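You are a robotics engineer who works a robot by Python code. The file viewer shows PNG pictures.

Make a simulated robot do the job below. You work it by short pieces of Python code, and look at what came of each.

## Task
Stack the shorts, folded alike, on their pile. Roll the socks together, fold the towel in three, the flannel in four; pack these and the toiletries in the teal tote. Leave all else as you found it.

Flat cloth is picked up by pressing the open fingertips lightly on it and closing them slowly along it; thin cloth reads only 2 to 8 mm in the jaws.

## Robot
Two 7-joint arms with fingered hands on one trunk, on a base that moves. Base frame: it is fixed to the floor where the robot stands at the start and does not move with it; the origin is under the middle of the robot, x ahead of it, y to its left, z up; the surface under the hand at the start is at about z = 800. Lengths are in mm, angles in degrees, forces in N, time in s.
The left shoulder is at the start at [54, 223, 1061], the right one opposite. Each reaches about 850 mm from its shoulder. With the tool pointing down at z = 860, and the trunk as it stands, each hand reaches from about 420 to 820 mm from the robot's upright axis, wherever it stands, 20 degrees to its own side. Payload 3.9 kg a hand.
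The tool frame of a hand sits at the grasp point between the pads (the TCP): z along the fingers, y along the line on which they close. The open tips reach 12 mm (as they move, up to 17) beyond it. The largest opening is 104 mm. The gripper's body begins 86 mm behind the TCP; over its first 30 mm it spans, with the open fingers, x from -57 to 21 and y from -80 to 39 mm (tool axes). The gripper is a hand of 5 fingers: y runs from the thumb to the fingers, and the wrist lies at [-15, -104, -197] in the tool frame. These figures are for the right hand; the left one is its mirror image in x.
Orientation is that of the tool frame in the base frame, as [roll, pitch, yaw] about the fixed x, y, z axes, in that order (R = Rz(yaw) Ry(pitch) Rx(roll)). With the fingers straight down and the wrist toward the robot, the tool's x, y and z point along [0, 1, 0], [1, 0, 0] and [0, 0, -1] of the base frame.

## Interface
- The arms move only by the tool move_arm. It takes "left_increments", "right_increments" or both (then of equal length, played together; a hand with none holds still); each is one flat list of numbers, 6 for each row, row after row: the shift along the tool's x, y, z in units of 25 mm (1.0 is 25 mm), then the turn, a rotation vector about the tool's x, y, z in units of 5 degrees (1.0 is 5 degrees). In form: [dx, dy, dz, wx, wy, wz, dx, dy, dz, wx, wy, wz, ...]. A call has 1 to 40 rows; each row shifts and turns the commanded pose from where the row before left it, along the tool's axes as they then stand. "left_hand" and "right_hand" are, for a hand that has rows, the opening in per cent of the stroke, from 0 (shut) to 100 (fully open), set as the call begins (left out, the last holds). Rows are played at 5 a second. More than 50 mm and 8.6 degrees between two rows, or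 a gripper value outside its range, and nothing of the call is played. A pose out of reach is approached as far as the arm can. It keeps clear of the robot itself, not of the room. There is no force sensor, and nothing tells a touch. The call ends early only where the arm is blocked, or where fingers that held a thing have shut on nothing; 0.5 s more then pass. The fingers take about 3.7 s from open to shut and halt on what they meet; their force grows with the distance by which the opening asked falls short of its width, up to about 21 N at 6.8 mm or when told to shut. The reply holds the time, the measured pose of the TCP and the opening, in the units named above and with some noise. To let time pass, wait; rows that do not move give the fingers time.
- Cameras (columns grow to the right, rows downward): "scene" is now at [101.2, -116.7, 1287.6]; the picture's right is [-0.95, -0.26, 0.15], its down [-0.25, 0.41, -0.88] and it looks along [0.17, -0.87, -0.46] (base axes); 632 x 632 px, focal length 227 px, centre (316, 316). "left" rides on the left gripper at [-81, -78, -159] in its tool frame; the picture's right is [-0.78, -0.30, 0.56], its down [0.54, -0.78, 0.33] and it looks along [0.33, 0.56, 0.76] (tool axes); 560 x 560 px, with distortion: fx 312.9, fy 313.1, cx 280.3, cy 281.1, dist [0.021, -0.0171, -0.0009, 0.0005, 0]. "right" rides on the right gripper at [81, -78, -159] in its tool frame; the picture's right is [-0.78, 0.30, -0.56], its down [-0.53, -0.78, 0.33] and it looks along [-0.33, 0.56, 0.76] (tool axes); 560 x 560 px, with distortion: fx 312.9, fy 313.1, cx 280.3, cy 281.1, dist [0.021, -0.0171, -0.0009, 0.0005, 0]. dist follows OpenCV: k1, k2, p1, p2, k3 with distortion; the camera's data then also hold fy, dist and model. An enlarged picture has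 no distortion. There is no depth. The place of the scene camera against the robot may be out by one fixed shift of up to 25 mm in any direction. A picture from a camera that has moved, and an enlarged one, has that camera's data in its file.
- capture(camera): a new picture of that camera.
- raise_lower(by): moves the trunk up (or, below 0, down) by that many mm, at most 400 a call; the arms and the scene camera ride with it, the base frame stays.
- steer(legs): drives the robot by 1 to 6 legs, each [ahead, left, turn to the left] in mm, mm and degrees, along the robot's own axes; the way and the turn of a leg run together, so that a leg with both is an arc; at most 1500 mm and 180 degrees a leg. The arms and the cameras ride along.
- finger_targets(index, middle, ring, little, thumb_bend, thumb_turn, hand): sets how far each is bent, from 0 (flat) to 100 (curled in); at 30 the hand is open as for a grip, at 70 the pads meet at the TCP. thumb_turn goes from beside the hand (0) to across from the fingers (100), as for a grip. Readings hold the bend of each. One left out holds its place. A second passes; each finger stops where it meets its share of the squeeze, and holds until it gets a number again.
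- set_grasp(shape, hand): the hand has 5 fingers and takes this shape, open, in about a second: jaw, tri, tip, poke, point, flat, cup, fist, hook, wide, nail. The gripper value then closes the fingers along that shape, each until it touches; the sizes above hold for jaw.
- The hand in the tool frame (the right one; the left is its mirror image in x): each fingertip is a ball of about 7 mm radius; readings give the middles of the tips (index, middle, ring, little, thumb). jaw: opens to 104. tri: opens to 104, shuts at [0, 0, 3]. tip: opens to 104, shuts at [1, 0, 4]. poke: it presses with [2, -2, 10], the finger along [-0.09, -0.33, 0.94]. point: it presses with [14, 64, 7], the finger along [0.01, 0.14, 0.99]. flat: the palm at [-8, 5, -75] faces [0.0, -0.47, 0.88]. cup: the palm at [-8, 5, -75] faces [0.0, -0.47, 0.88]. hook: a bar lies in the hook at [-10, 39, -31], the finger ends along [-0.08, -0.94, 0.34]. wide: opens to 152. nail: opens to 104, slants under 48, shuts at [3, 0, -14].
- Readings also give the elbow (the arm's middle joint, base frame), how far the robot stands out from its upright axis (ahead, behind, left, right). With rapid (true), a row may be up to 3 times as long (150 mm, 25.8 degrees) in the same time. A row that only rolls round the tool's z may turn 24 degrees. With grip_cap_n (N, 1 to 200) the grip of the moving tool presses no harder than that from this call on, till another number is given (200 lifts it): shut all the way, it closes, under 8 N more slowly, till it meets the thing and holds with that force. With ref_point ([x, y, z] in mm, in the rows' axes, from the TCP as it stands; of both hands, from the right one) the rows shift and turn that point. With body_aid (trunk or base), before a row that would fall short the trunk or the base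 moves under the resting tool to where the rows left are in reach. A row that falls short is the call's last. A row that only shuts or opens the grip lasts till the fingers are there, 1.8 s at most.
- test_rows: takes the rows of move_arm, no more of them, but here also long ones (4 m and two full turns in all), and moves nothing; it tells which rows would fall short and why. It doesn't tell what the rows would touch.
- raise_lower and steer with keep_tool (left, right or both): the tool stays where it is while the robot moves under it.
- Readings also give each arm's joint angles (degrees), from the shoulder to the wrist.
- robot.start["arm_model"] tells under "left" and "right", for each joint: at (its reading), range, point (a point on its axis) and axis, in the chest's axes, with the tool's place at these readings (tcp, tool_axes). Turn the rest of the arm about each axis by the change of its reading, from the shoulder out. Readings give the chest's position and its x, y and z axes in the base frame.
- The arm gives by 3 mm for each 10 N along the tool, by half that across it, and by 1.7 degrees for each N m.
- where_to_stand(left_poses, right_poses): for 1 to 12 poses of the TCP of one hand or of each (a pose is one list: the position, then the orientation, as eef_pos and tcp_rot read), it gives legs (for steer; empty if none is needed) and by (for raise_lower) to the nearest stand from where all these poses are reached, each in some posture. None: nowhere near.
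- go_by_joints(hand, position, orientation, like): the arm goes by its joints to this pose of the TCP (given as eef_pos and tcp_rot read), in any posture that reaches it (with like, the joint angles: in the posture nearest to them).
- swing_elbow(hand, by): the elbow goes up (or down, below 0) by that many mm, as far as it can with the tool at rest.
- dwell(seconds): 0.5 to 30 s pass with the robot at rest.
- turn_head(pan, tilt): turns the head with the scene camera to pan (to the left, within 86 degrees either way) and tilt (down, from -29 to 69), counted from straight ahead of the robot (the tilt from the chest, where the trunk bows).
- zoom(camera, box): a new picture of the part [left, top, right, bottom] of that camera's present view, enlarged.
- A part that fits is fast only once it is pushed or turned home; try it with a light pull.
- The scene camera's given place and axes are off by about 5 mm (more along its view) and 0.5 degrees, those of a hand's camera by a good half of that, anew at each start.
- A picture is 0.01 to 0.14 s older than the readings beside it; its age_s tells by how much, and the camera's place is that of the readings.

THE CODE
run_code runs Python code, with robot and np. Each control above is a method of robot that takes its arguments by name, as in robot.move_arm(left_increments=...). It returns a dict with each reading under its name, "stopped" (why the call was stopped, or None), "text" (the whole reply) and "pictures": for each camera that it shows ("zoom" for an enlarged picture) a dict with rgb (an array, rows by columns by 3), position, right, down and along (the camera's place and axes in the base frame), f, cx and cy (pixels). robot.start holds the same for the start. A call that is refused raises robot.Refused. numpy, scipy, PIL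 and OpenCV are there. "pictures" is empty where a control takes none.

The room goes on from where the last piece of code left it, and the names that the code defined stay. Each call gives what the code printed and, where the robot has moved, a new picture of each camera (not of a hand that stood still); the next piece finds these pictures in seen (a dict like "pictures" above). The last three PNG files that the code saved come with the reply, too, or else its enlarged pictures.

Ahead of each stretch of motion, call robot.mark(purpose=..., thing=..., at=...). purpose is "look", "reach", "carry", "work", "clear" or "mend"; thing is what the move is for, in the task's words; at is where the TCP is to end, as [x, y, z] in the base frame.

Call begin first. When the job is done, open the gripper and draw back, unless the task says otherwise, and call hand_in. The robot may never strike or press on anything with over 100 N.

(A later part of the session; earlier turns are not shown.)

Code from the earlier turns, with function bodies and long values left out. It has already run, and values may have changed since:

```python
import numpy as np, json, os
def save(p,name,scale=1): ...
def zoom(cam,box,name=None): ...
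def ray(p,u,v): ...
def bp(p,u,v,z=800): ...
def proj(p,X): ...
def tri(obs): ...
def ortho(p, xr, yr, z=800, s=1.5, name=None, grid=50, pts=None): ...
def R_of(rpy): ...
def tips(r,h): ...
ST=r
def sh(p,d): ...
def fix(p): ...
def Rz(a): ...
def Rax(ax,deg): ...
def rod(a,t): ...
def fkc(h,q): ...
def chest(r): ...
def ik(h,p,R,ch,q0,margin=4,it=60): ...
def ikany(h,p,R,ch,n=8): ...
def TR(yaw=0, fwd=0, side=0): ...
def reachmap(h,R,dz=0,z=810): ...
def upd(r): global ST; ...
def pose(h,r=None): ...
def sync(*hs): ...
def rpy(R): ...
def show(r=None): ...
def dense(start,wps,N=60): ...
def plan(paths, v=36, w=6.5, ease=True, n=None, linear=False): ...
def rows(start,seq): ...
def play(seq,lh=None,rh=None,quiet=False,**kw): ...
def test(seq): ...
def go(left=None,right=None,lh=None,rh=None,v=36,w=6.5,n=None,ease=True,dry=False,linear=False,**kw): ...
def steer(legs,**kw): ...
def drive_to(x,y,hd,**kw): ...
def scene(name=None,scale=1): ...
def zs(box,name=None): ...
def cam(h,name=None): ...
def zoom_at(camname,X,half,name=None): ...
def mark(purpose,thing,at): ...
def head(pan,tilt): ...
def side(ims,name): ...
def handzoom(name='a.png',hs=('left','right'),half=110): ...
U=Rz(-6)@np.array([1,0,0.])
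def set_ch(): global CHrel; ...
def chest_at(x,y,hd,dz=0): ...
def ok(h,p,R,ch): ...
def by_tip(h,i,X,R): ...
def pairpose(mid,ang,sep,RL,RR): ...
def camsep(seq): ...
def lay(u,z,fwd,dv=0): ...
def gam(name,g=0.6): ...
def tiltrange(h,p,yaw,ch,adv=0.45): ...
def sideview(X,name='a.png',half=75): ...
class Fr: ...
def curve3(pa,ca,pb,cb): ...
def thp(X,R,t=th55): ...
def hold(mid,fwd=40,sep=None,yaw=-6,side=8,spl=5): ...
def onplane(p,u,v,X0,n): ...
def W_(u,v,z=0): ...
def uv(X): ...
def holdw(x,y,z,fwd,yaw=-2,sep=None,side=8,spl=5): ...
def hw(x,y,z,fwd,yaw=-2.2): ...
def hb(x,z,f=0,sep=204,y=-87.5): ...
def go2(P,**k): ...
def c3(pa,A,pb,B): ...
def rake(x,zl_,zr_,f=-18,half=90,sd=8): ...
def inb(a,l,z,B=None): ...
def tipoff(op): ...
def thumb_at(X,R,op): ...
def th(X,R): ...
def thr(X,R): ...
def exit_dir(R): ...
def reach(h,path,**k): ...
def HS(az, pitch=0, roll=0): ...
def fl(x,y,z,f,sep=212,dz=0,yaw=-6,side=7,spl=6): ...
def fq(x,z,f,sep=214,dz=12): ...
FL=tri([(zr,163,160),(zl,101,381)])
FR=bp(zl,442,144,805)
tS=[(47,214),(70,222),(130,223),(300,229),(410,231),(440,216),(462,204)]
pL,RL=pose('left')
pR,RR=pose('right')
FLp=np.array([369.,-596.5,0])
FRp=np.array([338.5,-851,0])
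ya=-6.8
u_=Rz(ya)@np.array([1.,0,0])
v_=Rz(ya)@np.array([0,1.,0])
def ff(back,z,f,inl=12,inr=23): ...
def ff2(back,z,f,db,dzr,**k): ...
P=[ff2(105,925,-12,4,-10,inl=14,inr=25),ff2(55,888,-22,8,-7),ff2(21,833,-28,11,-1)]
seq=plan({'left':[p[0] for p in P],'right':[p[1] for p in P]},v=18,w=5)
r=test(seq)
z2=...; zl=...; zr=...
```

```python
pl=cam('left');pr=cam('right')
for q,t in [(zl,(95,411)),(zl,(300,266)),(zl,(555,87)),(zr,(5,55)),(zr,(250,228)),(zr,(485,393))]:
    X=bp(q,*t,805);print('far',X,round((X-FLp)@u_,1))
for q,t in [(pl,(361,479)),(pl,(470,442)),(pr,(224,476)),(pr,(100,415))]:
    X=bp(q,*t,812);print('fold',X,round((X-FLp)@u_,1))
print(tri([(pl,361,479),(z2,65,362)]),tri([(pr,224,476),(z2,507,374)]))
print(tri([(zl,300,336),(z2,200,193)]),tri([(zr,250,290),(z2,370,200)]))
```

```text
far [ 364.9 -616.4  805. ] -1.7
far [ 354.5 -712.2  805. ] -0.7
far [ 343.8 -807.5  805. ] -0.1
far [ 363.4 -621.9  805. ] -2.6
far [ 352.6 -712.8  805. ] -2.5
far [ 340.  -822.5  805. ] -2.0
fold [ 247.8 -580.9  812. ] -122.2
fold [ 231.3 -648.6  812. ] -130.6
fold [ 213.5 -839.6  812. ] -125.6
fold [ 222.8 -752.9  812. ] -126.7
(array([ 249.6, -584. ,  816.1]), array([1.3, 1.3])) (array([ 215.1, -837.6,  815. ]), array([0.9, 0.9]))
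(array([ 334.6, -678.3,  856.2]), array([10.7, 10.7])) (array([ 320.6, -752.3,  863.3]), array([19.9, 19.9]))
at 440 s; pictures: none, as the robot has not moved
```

```python
mark('clear','flannel',[370,-720,900])
P=[ff2(21,833,-28,11,-1,inl=13,inr=24)]
go2(P,lh=40,rh=46,n=5)
P=[ff2(4,838,-28,4,0,inl=13,inr=24),ff2(-12,880,-20,0,0,inl=5,inr=24)]
go2(P,v=18)
z2=zs([245,305,385,445],'c.png')
ortho([z2],(150,450),(-900,-540),810,2.2,'b.png');
```

```text
t 441.9 stopped: None base [-183.4, -699.9, -6.2]
  left [346.4, -606.2, 832.3] [-151.8, 6.2, 81.4] open 42.7 err [-0.2  0.7 -0.7] q [98, 29, -121, 80, 98, -53, 46]
  right [310.1, -822.5, 832.4] [-152.0, -6.1, 85.0] open 47.6 err [0.5 0.9 0.4] q [84, 25, -98, 80, 80, -67, 57]
t 443.6 stopped: None base [-183.4, -699.9, -6.2]
  left [380.3, -602.5, 879.9] [-159.9, 6.4, 80.4] open 42.7 err [-0.   0.4 -0.1] q [103, 31, -120, 82, 95, -51, 47]
  right [353.3, -828.4, 880.2] [-160.1, -6.9, 85.9] open 47.6 err [0.  0.2 0.2] q [88, 26, -95, 80, 77, -67, 56]
at 444 s; pictures: scene, right, left, c.png, b.png
```

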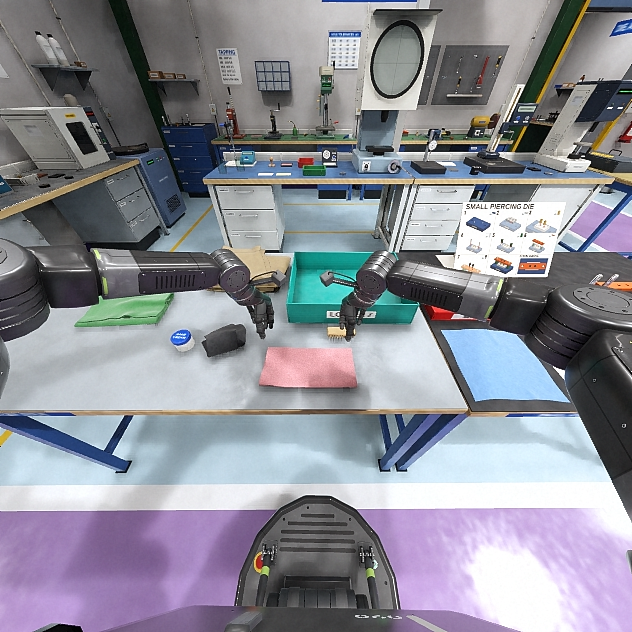

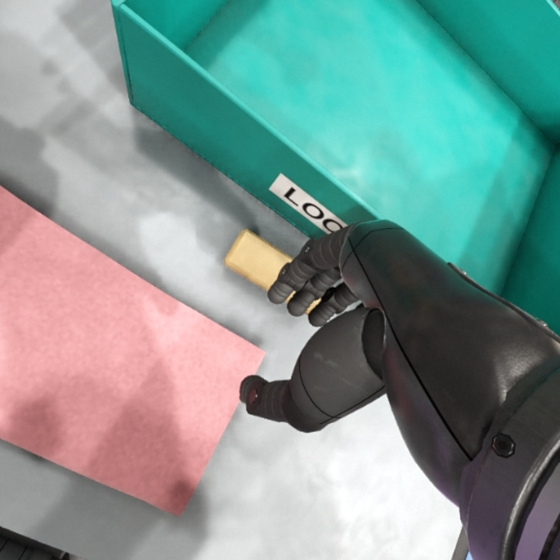

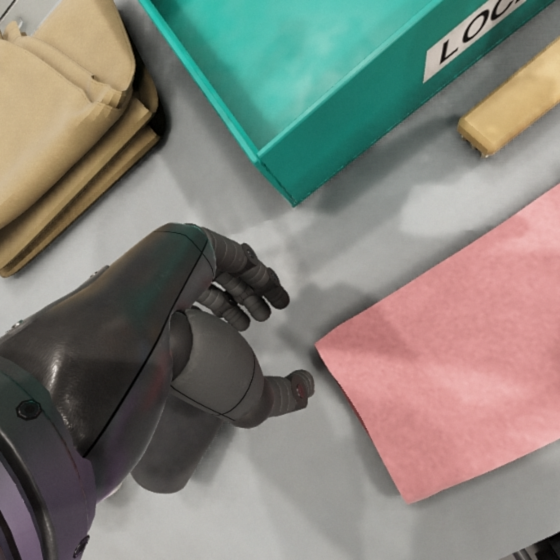

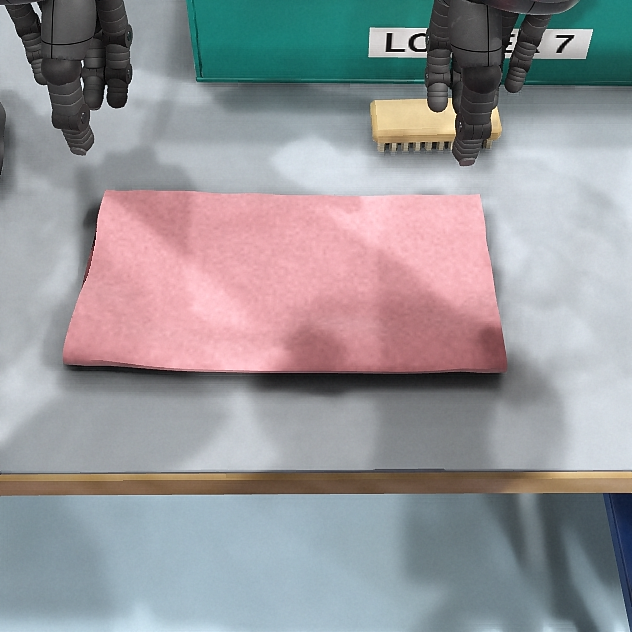

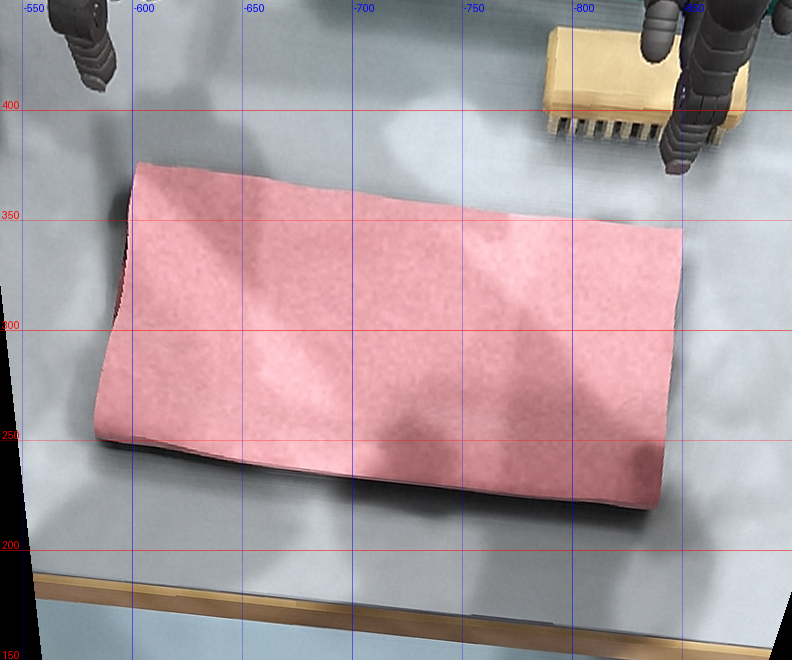

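```python
cF=np.array([294,-718,0.])-11*u_-3.5*v_
RM=TR(83.2,0,0)
L=[(np.array([375,-560,935.]),TR(-8,-10,-6)),(np.array([350,-480,1010.]),TR(-6,0,-4))]
Rr=[(np.array([318,-785,895.]),TR(40,-8,3)),(cF+[0,0,850],RM)]
seq=plan({'left':L,'right':Rr},v=26,w=7);r=test(seq);print(camsep(seq))
print(reach('right',Rr+[(cF+[0,0,816],RM),(cF+[0,0,1060],RM)]))
if 'every row' in r['text']:
    mark('reach','flannel',cF+[0,0,816.5])
    play(seq,rh=45)
    go(right=[(cF+[0,0,816.5],RM)],v=14)
    print(tips(ST,'right').round())
    z2=zs([245,305,385,445],'c.png')
```

```text
TEST 15 every row is in reach
left fingertips at the last pose, as now bent (base frame): [[377.0, -489.0, 1006.0], [379.0, -472.0, 1006.0], [380.0, -456.0, 1008.0], [385.0, -439.0, 1019.0], [321.0, -477.0, 1007.0]]
right fingertips at the last pose, as now bent (base frame): [[281.0, -688.0, 847.0], [298.0, -691.0, 847.0], [314.0, -692.0, 850.0], [330.0, -692.0, 863.0], [279.0, -752.0, 847.0]]
[110. 113. 121. 131. 142. 156. 170. 186. 202. 219. 238. 258. 279. 298.
 306.]
(33, 'every row is in reach')
t 447.8 stopped: None base [-183.4, -699.9, -6.2]
  left [349.7, -478.9, 1009.7] [-179.9, 4.1, 84.0] open 42.7 err [-0.3  1.1 -0.3] q [123, 61, -121, 111, 73, -55, 58]
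  right [283.1, -720.2, 851.0] [180.0, 0.1, 173.0] open 47.2 err [ 0.4 -0.   1. ] q [78, 23, -90, 85, 97, -51, -36]
t 448.8 stopped: None base [-183.4, -699.9, -6.2]
  left [349.6, -478.8, 1009.7] [-179.9, 4.1, 84.0] open 42.7 err [-0.4  1.2 -0.3] q [123, 61, -121, 111, 73, -55, 58]
  right [283.0, -720.0, 817.9] [179.9, 0.0, 173.0] open 47.2 err [0.3 0.2 1.4] q [74, 22, -90, 82, 96, -49, -38]
[[ 281. -690.  814.]
 [ 298. -692.  815.]
 [ 314. -693.  817.]
 [ 330. -692.  829.]
 [ 279. -751.  816.]]
at 449 s; pictures: scene, right, left, c.png
```

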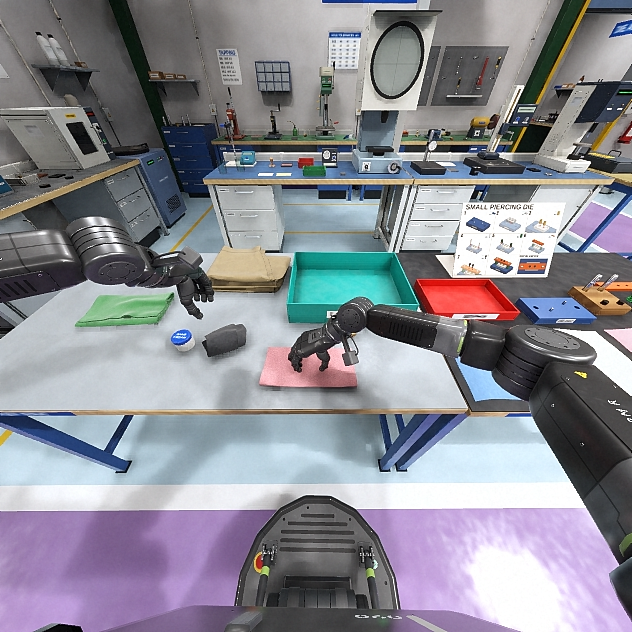

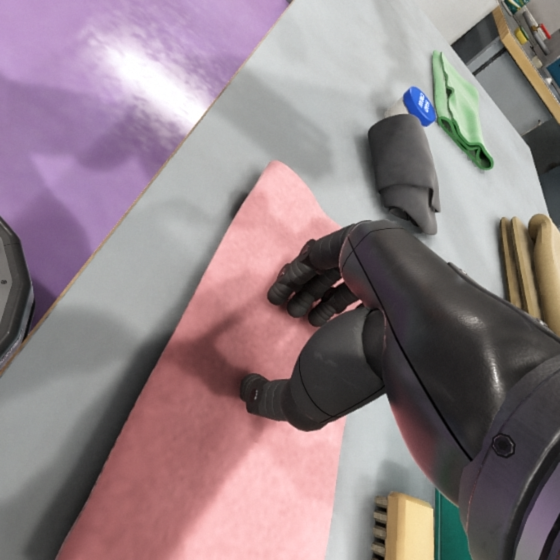

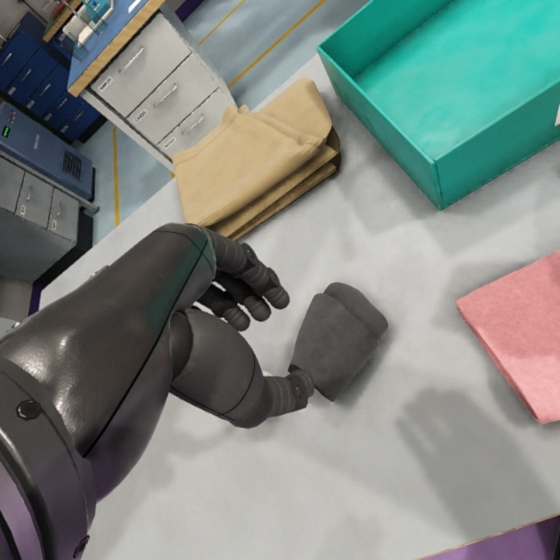

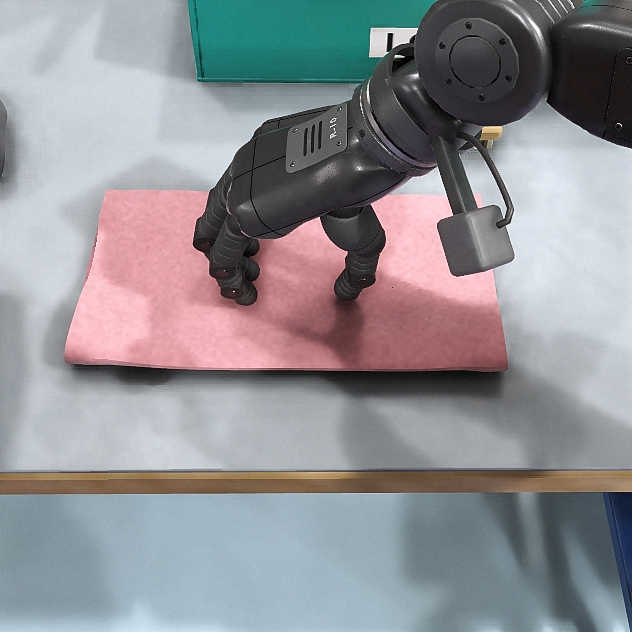

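```python
RM=TR(83.2,1.5,0)
mark('work','flannel',cF+[0,0,815])
go(right=[(cF+[0,0,815],RM)],n=1)
go(right=[(cF+[0,0,815.5],RM)],rh=0,n=11)
z2=zs([245,305,385,445],'c.png');pl=cam('left','b.png')
```

```text
t 449.5 stopped: None base [-183.4, -700.0, -6.2]
  left [349.7, -478.9, 1009.6] [-179.9, 4.1, 84.0] open 42.7 err [-0.3  1.1 -0.4] q [123, 61, -121, 111, 73, -55, 58]
  right [283.0, -720.1, 817.3] [178.5, 0.0, 172.9] open 47.2 err [0.3 0.1 2.3] q [73, 23, -89, 82, 97, -48, -40]
t 454.1 stopped: None base [-183.4, -699.9, -6.2]
  left [349.6, -478.9, 1009.4] [-179.9, 4.1, 84.0] open 42.7 err [-0.4  1.1 -0.6] q [123, 61, -121, 111, 73, -55, 58]
  right [283.2, -720.3, 817.8] [178.5, 0.0, 173.0] open 0.0 err [ 0.5 -0.1  2.3] q [73, 23, -89, 82, 97, -48, -40]
at 454 s; pictures: scene, right, c.png, b.png
```

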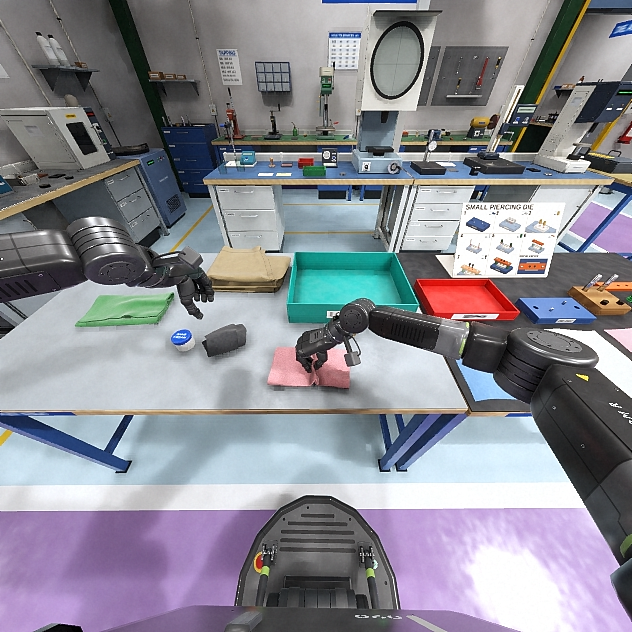

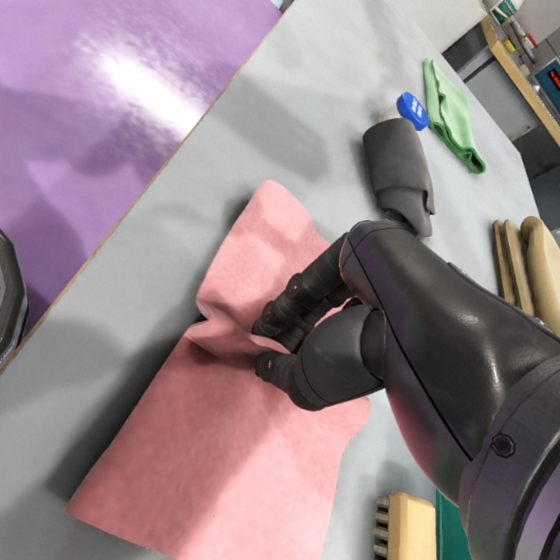

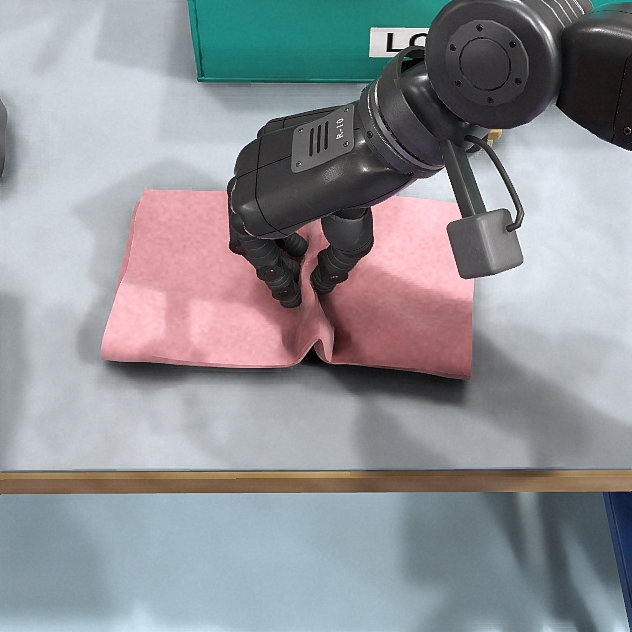

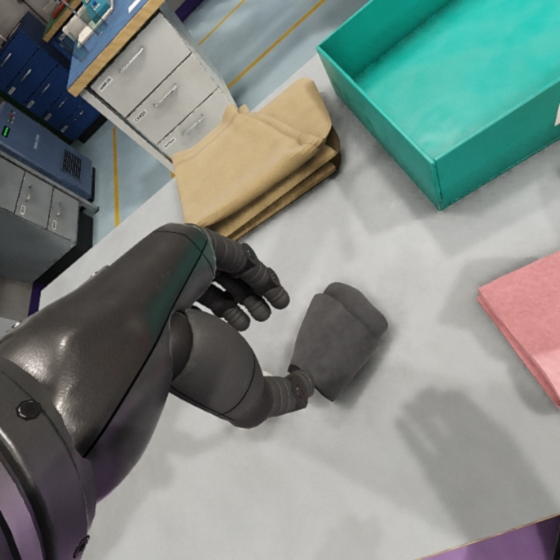

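```python
mark('work','flannel',cF+[0,0,985])
go(right=[(cF+[0,0,985],TR(83.2,0,0))],v=18)
z2=zs([255,290,375,410],'c.png');zl=zoom_at('left',cF+[0,0,930],110,'b.png')
```

```text
t 456.7 stopped: None base [-183.4, -699.9, -6.2]
  left [349.6, -478.9, 1009.3] [-179.9, 4.1, 84.0] open 42.7 err [-0.4  1.1 -0.7] q [123, 61, -121, 112, 73, -55, 58]
  right [282.9, -719.7, 985.8] [-179.8, 0.0, 173.0] open 0.0 err [0.2 0.5 0.8] q [89, 24, -83, 89, 104, -62, -28]
Traceback (most recent call last):
  File "code178", line 3, in <module>
    z2=zs([255,290,375,410],'c.png');zl=zoom_at('left',cF+[0,0,930],110,'b.png')
                                        ~~~~~~~^^^^^^^^^^^^^^^^^^^^^^^^^^^^^^^^^
  File "code12", line 104, in zoom_at
    z=zoom(camname,[u-half,v-half,u+half,v+half],name)
  File "code2", line 2, in zoom
    z=robot.zoom(camera=cam,box=[int(b) for b in box])['pictures']['zoom']
                                 ~~~^^^
ValueError: cannot convert float NaN to integer
at 458 s; pictures: scene, right, c.png
```

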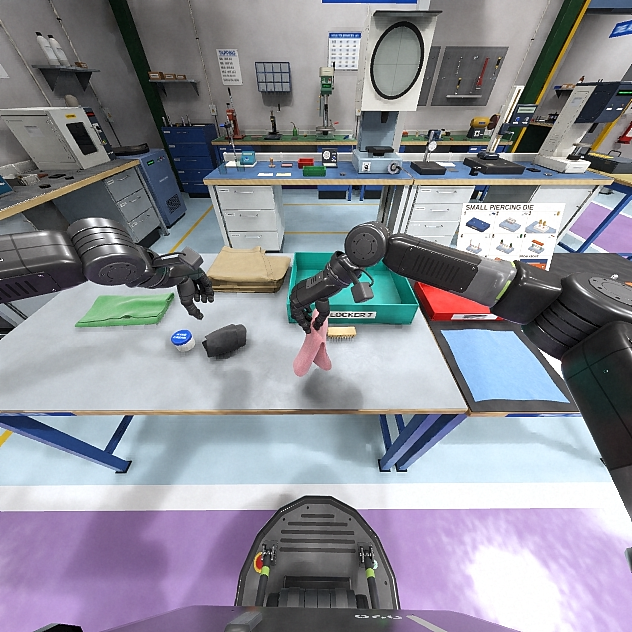

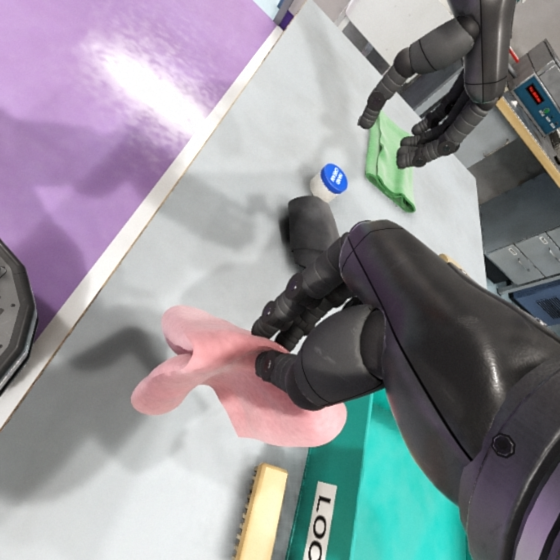

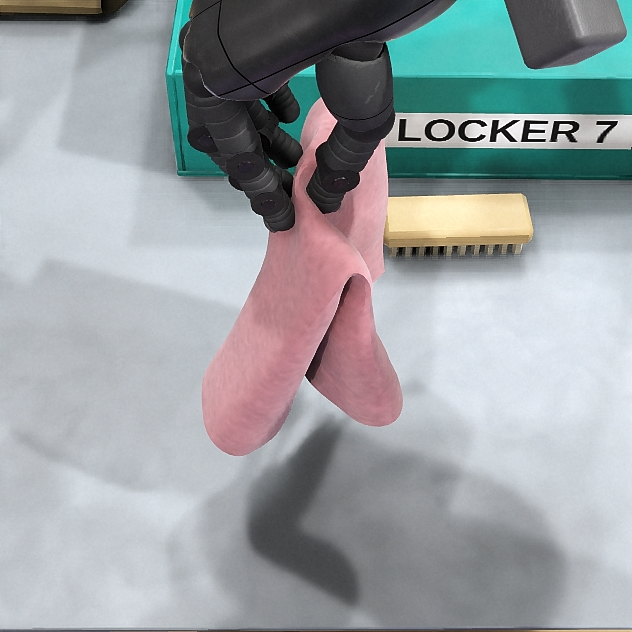

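```python
zr=zoom('right',[110,250,370,510],'a.png');z3=zs([280,300,360,380],'c.png')
```

```text
at 458 s; pictures: a.png, c.png
```

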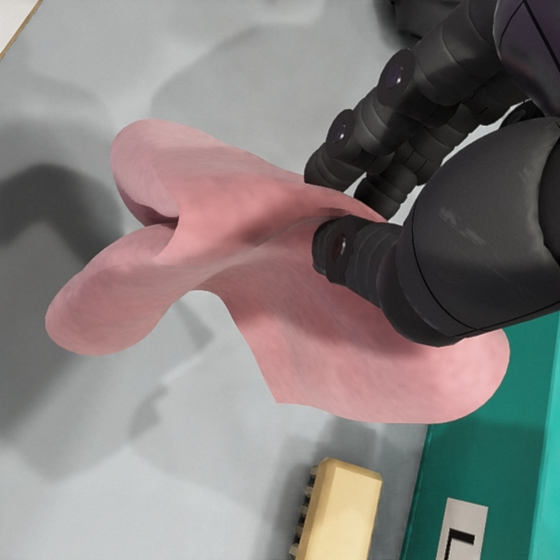

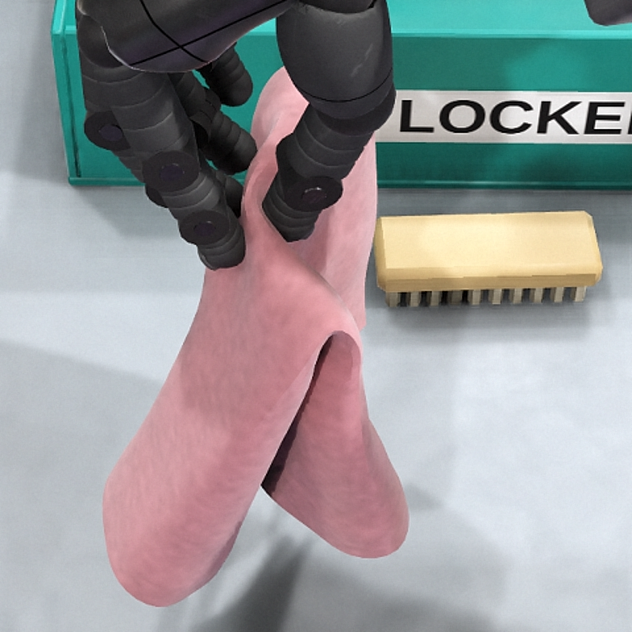

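```python
print('left end',tri([(zr,120,135),(z3,140,600)]))
print('right end',tri([(zr,47,320),(z3,385,555)]))
print('near top',tri([(zr,172,228),(z3,340,330)]))
print('far top',tri([(zr,508,360),(z3,283,68)]))
print('far right corner',tri([(zr,276,403),(z3,367,325)]))
set_ch()
pR=pose('right')[0]
for R in (TR(83,-45,0),TR(83,45,0),TR(-6,-40,0),TR(-6,40,0),TR(40,-45,0)):
    print(reach('right',[(np.array([330,-820,900.]),R),(np.array([330,-820,840.]),R)]))
```

```text
left end (array([ 235.9, -687.3,  863.3]), array([1.7, 1.7]))
right end (array([ 235.7, -763.4,  877.2]), array([1.3, 1.3]))
near top (array([ 236.6, -746.8,  987. ]), array([1.3, 1.3]))
far top (array([ 366.9, -744.6,  963.6]), array([0.1, 0.1]))
far right corner (array([ 331.2, -770.2,  872.3]), array([0.1, 0.1]))
(10, 'every row is in reach')
(10, 'every row is in reach')
(16, 'every row is in reach')
(16, 'every row is in reach')
(12, 'every row is in reach')
at 458 s; pictures: scene
```

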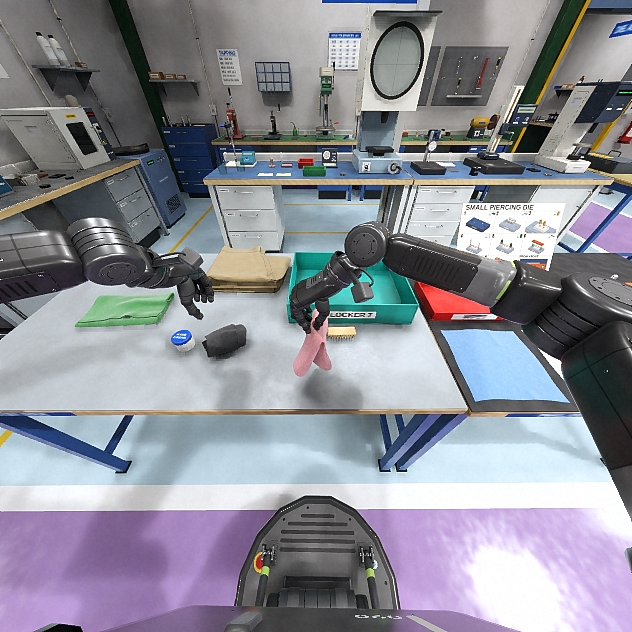

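```python
zT=zs([275,235,435,335+60],'a.png');zl=zoom('left',[300,0,560,260],'b.png')
print(ST['trunk travel left (down, up)'],ST['chest position'])
```

```text
[-285.0, 106.0] [-199.5, -693.1, 1171.5]
at 458 s; pictures: a.png, b.png
```

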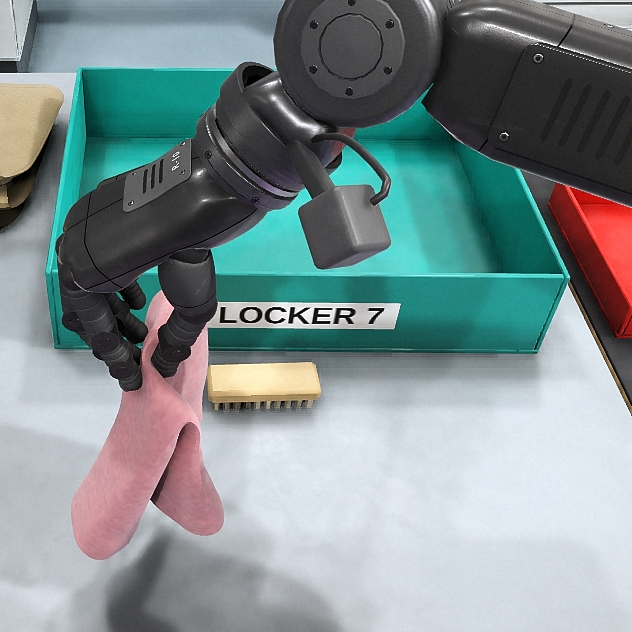

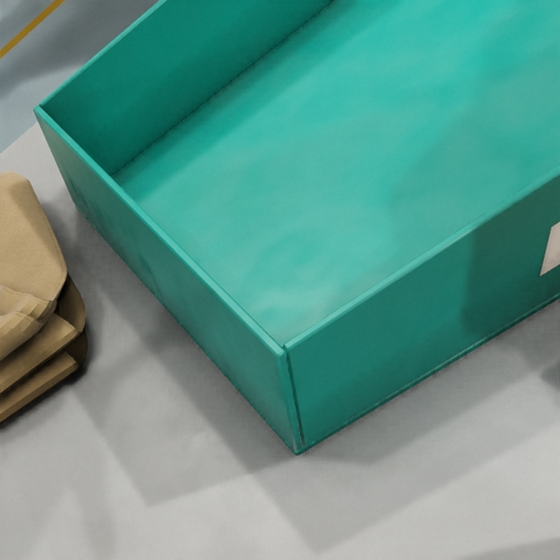

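```python
print('NL top',tri([(zl,280,352),(zT,47,273)]),'FL top',tri([(zl,35,110),(zT,77,68)]),'NL bot',tri([(zl,297,455),(zT,54,350)]))
print(bp(zT,54,350,800),bp(zT,538,353,800),bp(zT,568,275,892),bp(zT,47,273,892),bp(zT,77,68,892))
print('floor FL',tri([(zl,110,174),(zT,86,137)]))
print(bp(zT,210,365,833),bp(zT,318,363,833),bp(zT,209,393,833),bp(zT,320,391,833))
```

```text
NL top (array([ 485.5, -665.2,  881.8]), array([0.4, 0.4])) FL top (array([ 835.4, -702.9,  869.8]), array([0.3, 0.3])) NL bot (array([ 483. , -663.1,  794.6]), array([1.1, 1.1]))
[ 478.9 -664.1  800. ] [  430.9 -1077.1   800. ] [  428.4 -1072.3   892. ] [ 474.4 -666.1  892. ] [ 795.3 -702.7  892. ]
floor FL (array([ 738.6, -706.7,  845.3]), array([1., 1.]))
[ 417.1 -789.3  833. ] [ 410.1 -875.4  833. ] [ 388.1 -784.2  833. ] [ 380.9 -870.1  833. ]
at 458 s; pictures: none, as the robot has not moved
```

```python
p=scene()
ortho([p],(-350,450),(-1250,-350),0,0.9,'a.png',grid=100);
ortho([p],(-350,450),(-1250,-350),200,0.9,'b.png',grid=100);
ty=-6.6;tu=Rz(ty)@np.array([1.,0,0]);tv=Rz(ty)@np.array([0,1.,0]);O=np.array([481.5,-670,0])
def T_(a,b,z): return O+a*tu-b*tv+[0,0,z]
set_ch()
for B in [(30,-730,-6),(30,-730,10),(-30,-730,-6),(30,-730,-20)]:
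    ch=chest_at(*B)
    print(B,'flFar',[ok('right',T_(222,b,z),TR(83,-45,0),ch) for b,z in ((340,930),(265,842))],
      'flNear',[ok('right',T_(65,b,z),TR(83,-45,0),ch) for b,z in ((340,930),(265,842))],
      'twNear',ok('left',T_(85,98,825),TR(-96,0,0),ch),ok('right',T_(85,308,825),TR(84,0,0),ch),
      'twFar',ok('left',T_(225,98,825),TR(-96,0,0),ch),ok('right',T_(225,308,825),TR(84,0,0),ch),
      'farleft',ok('left',T_(250,70,830),TR(-20,0,0),ch),ok('left',T_(230,170,830),TR(-20,0,0),ch),
      'brush',ok('right',np.array([400,-830,820.]),TR(-6,0,0),ch),'socks',ok('left',np.array([410,-460,820.]),TR(27,0,0),ch),'jar',ok('left',np.array([413,-342,830.]),TR(10,0,0),ch))
```

```text
(30, -730, -6) flFar [False, False] flNear [True, True] twNear True True twFar False False farleft True True brush True socks True jar True
(30, -730, 10) flFar [True, True] flNear [True, True] twNear True True twFar False True farleft False False brush True socks True jar True
(-30, -730, -6) flFar [False, False] flNear [True, True] twNear True True twFar False False farleft False False brush True socks True jar True
(30, -730, -20) flFar [False, False] flNear [True, True] twNear True True twFar True False farleft True True brush True socks False jar True
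at 458 s; pictures: a.png, b.png
```

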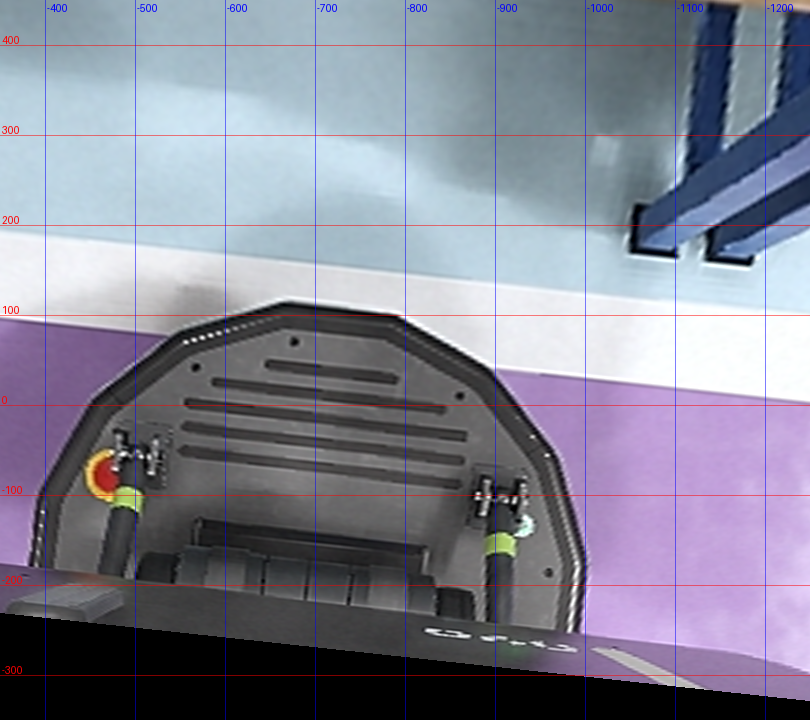

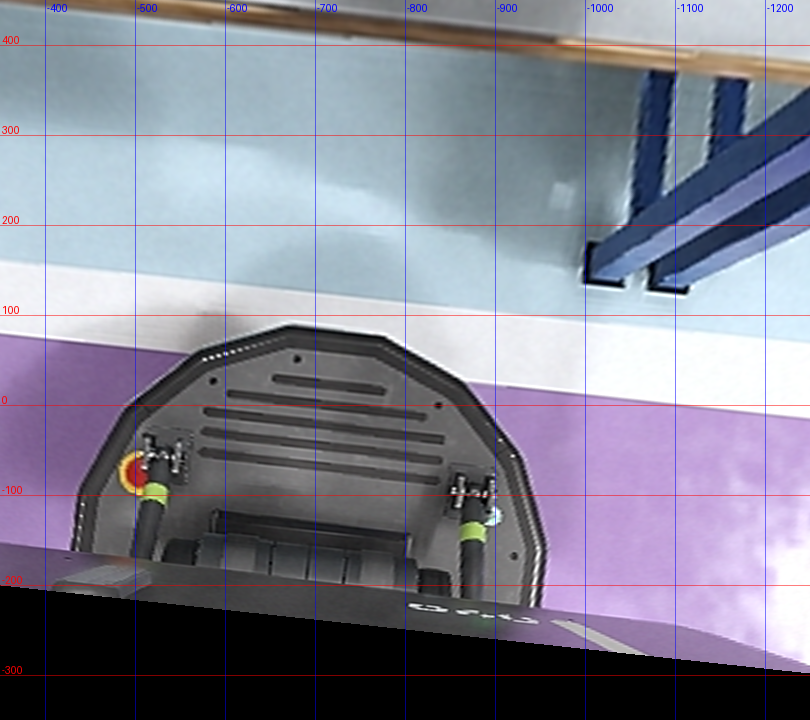

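```python
B3=(20,-705,20)
ch=chest_at(*B3)
print([ok('right',T_(222,b,z),TR(83,t,0),ch) for b,z,t in ((300,1050,-20),(335,940,-45),(265,842,-50))],
 'socks',ok('right',np.array([410,-460,820.]),TR(27,0,0),ch),'jar',ok('right',np.array([413,-342,830.]),TR(40,0,0),ch),
 'soap',[ok('right',np.array([850,-750,820.]),TR(0,t,0),ch) for t in (0,10,20,30)])
mark('carry','flannel',T_(222,290,1050))
go(right=[(inb(490,-220,1055),TR(70,0,0))],v=30)
drive_to(*B3);sync()
p=scene('a.png',1.5)
```

```text
[True, True, True] socks True jar True soap [False, False, True, True]
t 461.1 stopped: None base [-183.4, -699.9, -6.2]
  left [349.7, -480.0, 1009.3] [-179.8, 4.0, 84.0] open 42.7 err [-0.3  0.  -0.7] q [123, 61, -121, 111, 73, -55, 58]
  right [279.7, -972.2, 1055.4] [-179.9, 0.0, 159.8] open 0.0 err [-0.3 -0.7  0.4] q [94, 55, -77, 90, 115, -76, -41]
t 463.7 stopped: None base [15.4, -700.4, 19.7]
  left [401.6, -273.3, 1008.6] [-179.7, 4.0, 110.0] open 42.7 err [0. 0. 0.] q [123, 61, -121, 111, 73, -55, 58]
  right [554.6, -746.2, 1054.3] [-179.8, 0.0, -174.3] open 0.0 err [0. 0. 0.] q [94, 55, -77, 90, 115, -76, -41]
at 465 s; pictures: scene, right, left, a.png
```

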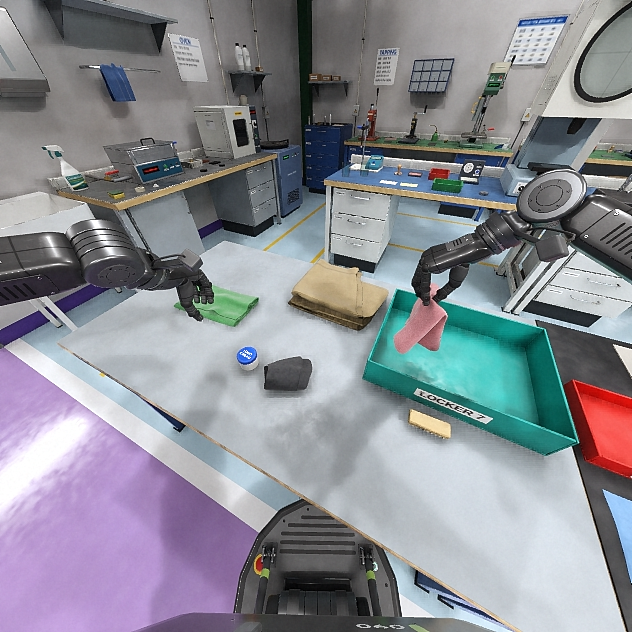

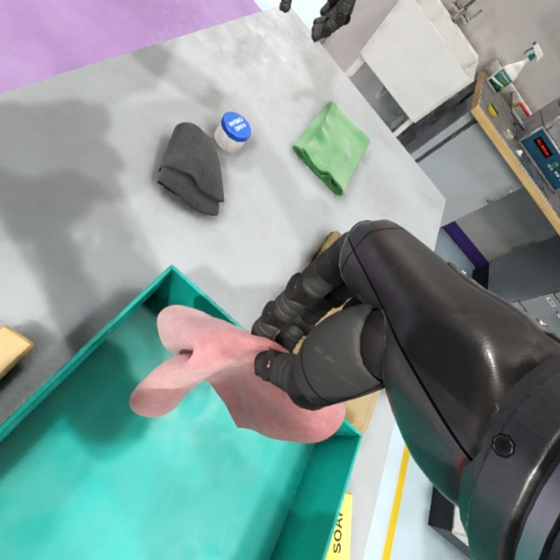

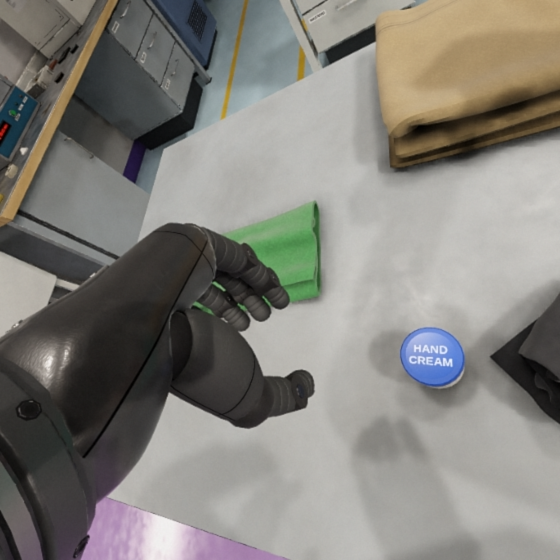

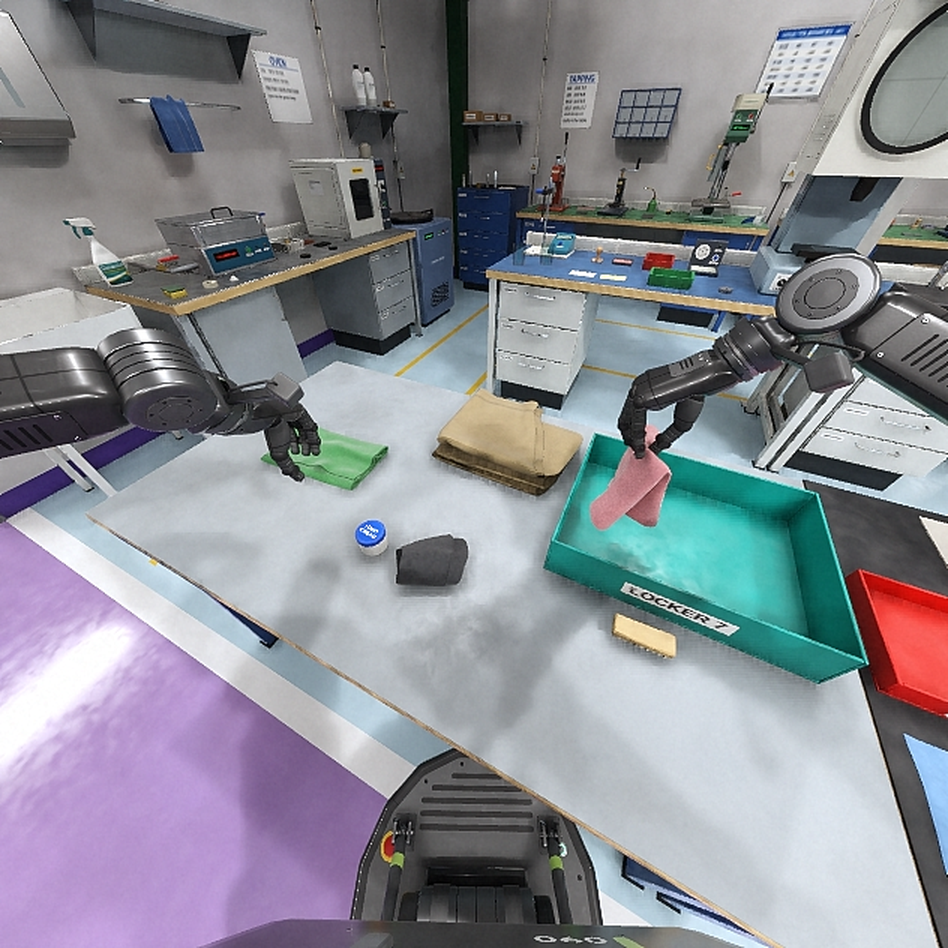

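```python
sp1=zoom('right',[290,460,390,560],'a.png');sk_r=zoom('right',[130,90,270,230]);sk_l=zoom('left',[390,270,560,440]);sk_s=zs([225,325,325,425]);tw_r=zoom('right',[275,90,385,200]);tw_l=zoom('left',[190,180,330,320])
pS=scene()
print(bp(pS,545/1.5,570/1.5,800),bp(pS,820/1.5,684/1.5,800),bp(pS,868/1.5,664/1.5,888),bp(pS,818/1.5,492/1.5,888),bp(pS,594/1.5,433/1.5,888))
path=[(T_(190,230,1045),TR(83.4,-22,0)),(T_(218,318,975),TR(83.4,-48,0))]
seq=plan({'right':path},v=26,w=5);r=test(seq)
print(reach('right',path+[(T_(218,325,925),TR(83.4,-50,0)),(T_(218,262,840),TR(83.4,-55,0))]))
if 'every row' in r['text']:
    mark('carry','flannel',path[-1][0])
    play(seq)
    z2=zoom_at('scene',T_(230,330,900),60,'c.png')
```

```text
[ 477.3 -666.1  800. ] [  430.6 -1074.5   800. ] [  430.1 -1072.4   888. ] [  756.9 -1113.8   888. ] [ 800.1 -700.2  888. ]
TEST 15 every row is in reach
right fingertips at the last pose, as now bent (base frame): [[653.0, -1011.0, 971.0], [671.0, -1013.0, 970.0], [688.0, -1014.0, 974.0], [703.0, -1005.0, 982.0], [662.0, -1023.0, 984.0]]
(14, 'every row is in reach')
t 470.7 stopped: None base [15.5, -700.4, 19.7]
  left [400.8, -273.9, 1008.9] [-179.9, 4.0, 110.0] open 42.7 err [-0.8 -0.6  0.3] q [123, 61, -121, 111, 73, -55, 58]
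  right [660.1, -1010.6, 975.6] [-132.1, 0.0, 173.3] open 0.0 err [-1.4  0.3  0.6] q [97, 51, -95, 58, 84, -96, -57]
at 471 s; pictures: scene, right, a.png, c.png
```

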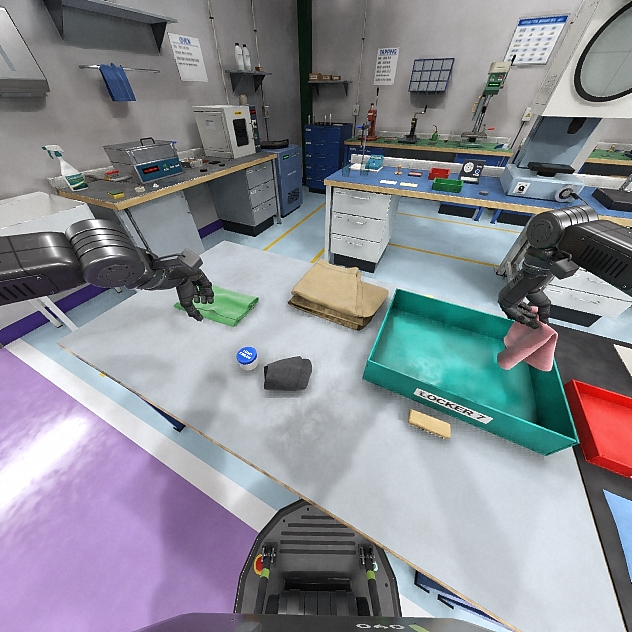

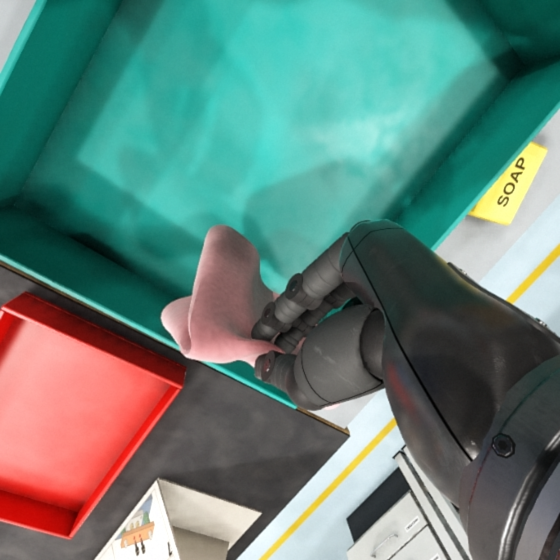

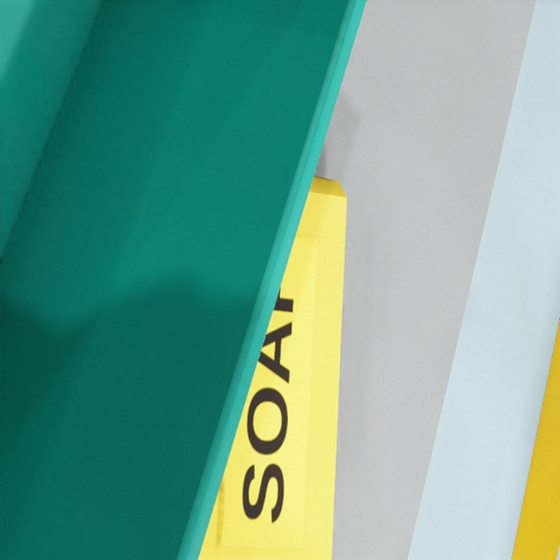

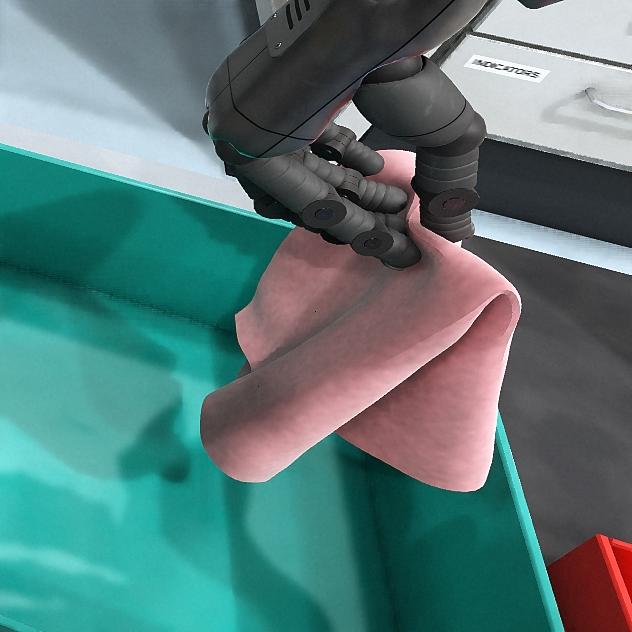

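```python
sp2=zoom('right',[450,125,560,235],'a.png')
pr=cam('right');pS=scene()
def ab(X): d=np.array(X)-O;return np.array([d@tu,-d@tv,X[2]]).round()
for nm,a,b in [('left end',(220,228),(235,480)),('right end',(163,315),(480,488)),('near top',(186,355),(515,292))]:
    X,e=tri([(pr,*a),(z2,*b)]);print(nm,ab(X),e)
X,e=tri([(pr,185,367),(z2,598,535)]);print('tray corner',ab(X),X,e)
X,e=tri([(pr,27,291),(pS,846/1.5,582/1.5)]);print('tray ?',ab(X),e)
print(ab(bp(pr,150,332,888)),ab(bp(pr,296,408,888)),ab(bp(pr,0,258,888)))
```

```text
left end [160. 310. 847.] [6.2 6.2]
right end [162. 390. 887.] [1.8 1.8]
near top [175. 348. 986.] [0.8 0.8]
tray corner [224. 478. 821.] [  649.  -1170.8   821.4] [9.3 9.3]
tray ? [ 82. 385. 931.] [8.8 8.8]
[162. 407. 888.] [328. 406. 888.] [ 43. 411. 888.]
at 471 s; pictures: a.png
```

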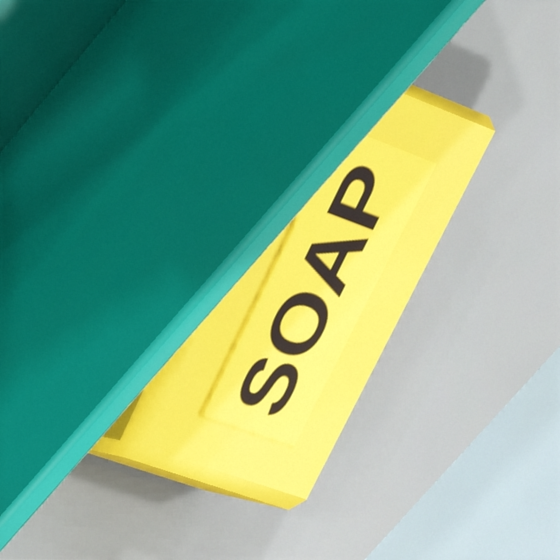

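```python
def Rt(t): return TR(83.4,t,0)
A0=220
path=[(T_(A0,350,1015),Rt(-48)),(T_(A0,400,1032),Rt(-48)),(T_(A0,448,1022),Rt(-48)),(T_(A0,450,983),Rt(-48)),(T_(A0,405,948),Rt(-48)),(T_(A0,352,908),Rt(-50))]
seq=plan({'right':path},v=22,w=5);r=test(seq)
if 'every row' in r['text']:
    mark('carry','flannel',path[-1][0])
    play(seq)
    z2=zoom_at('scene',T_(230,370,890),60,'c.png')
```

```text
TEST 16 every row is in reach
right fingertips at the last pose, as now bent (base frame): [[651.0, -1046.0, 906.0], [669.0, -1047.0, 904.0], [686.0, -1048.0, 908.0], [701.0, -1039.0, 915.0], [661.0, -1057.0, 919.0]]
t 474.7 stopped: None base [15.5, -700.4, 19.7]
  left [400.8, -274.0, 1009.0] [-179.9, 4.0, 110.0] open 42.7 err [-0.8 -0.7  0.4] q [122, 61, -121, 111, 73, -54, 58]
  right [658.3, -1044.7, 908.3] [-130.3, -0.1, 173.3] open 0.0 err [-1.3  0.3  0.3] q [90, 52, -97, 56, 83, -88, -59]
at 476 s; pictures: scene, right, c.png
```

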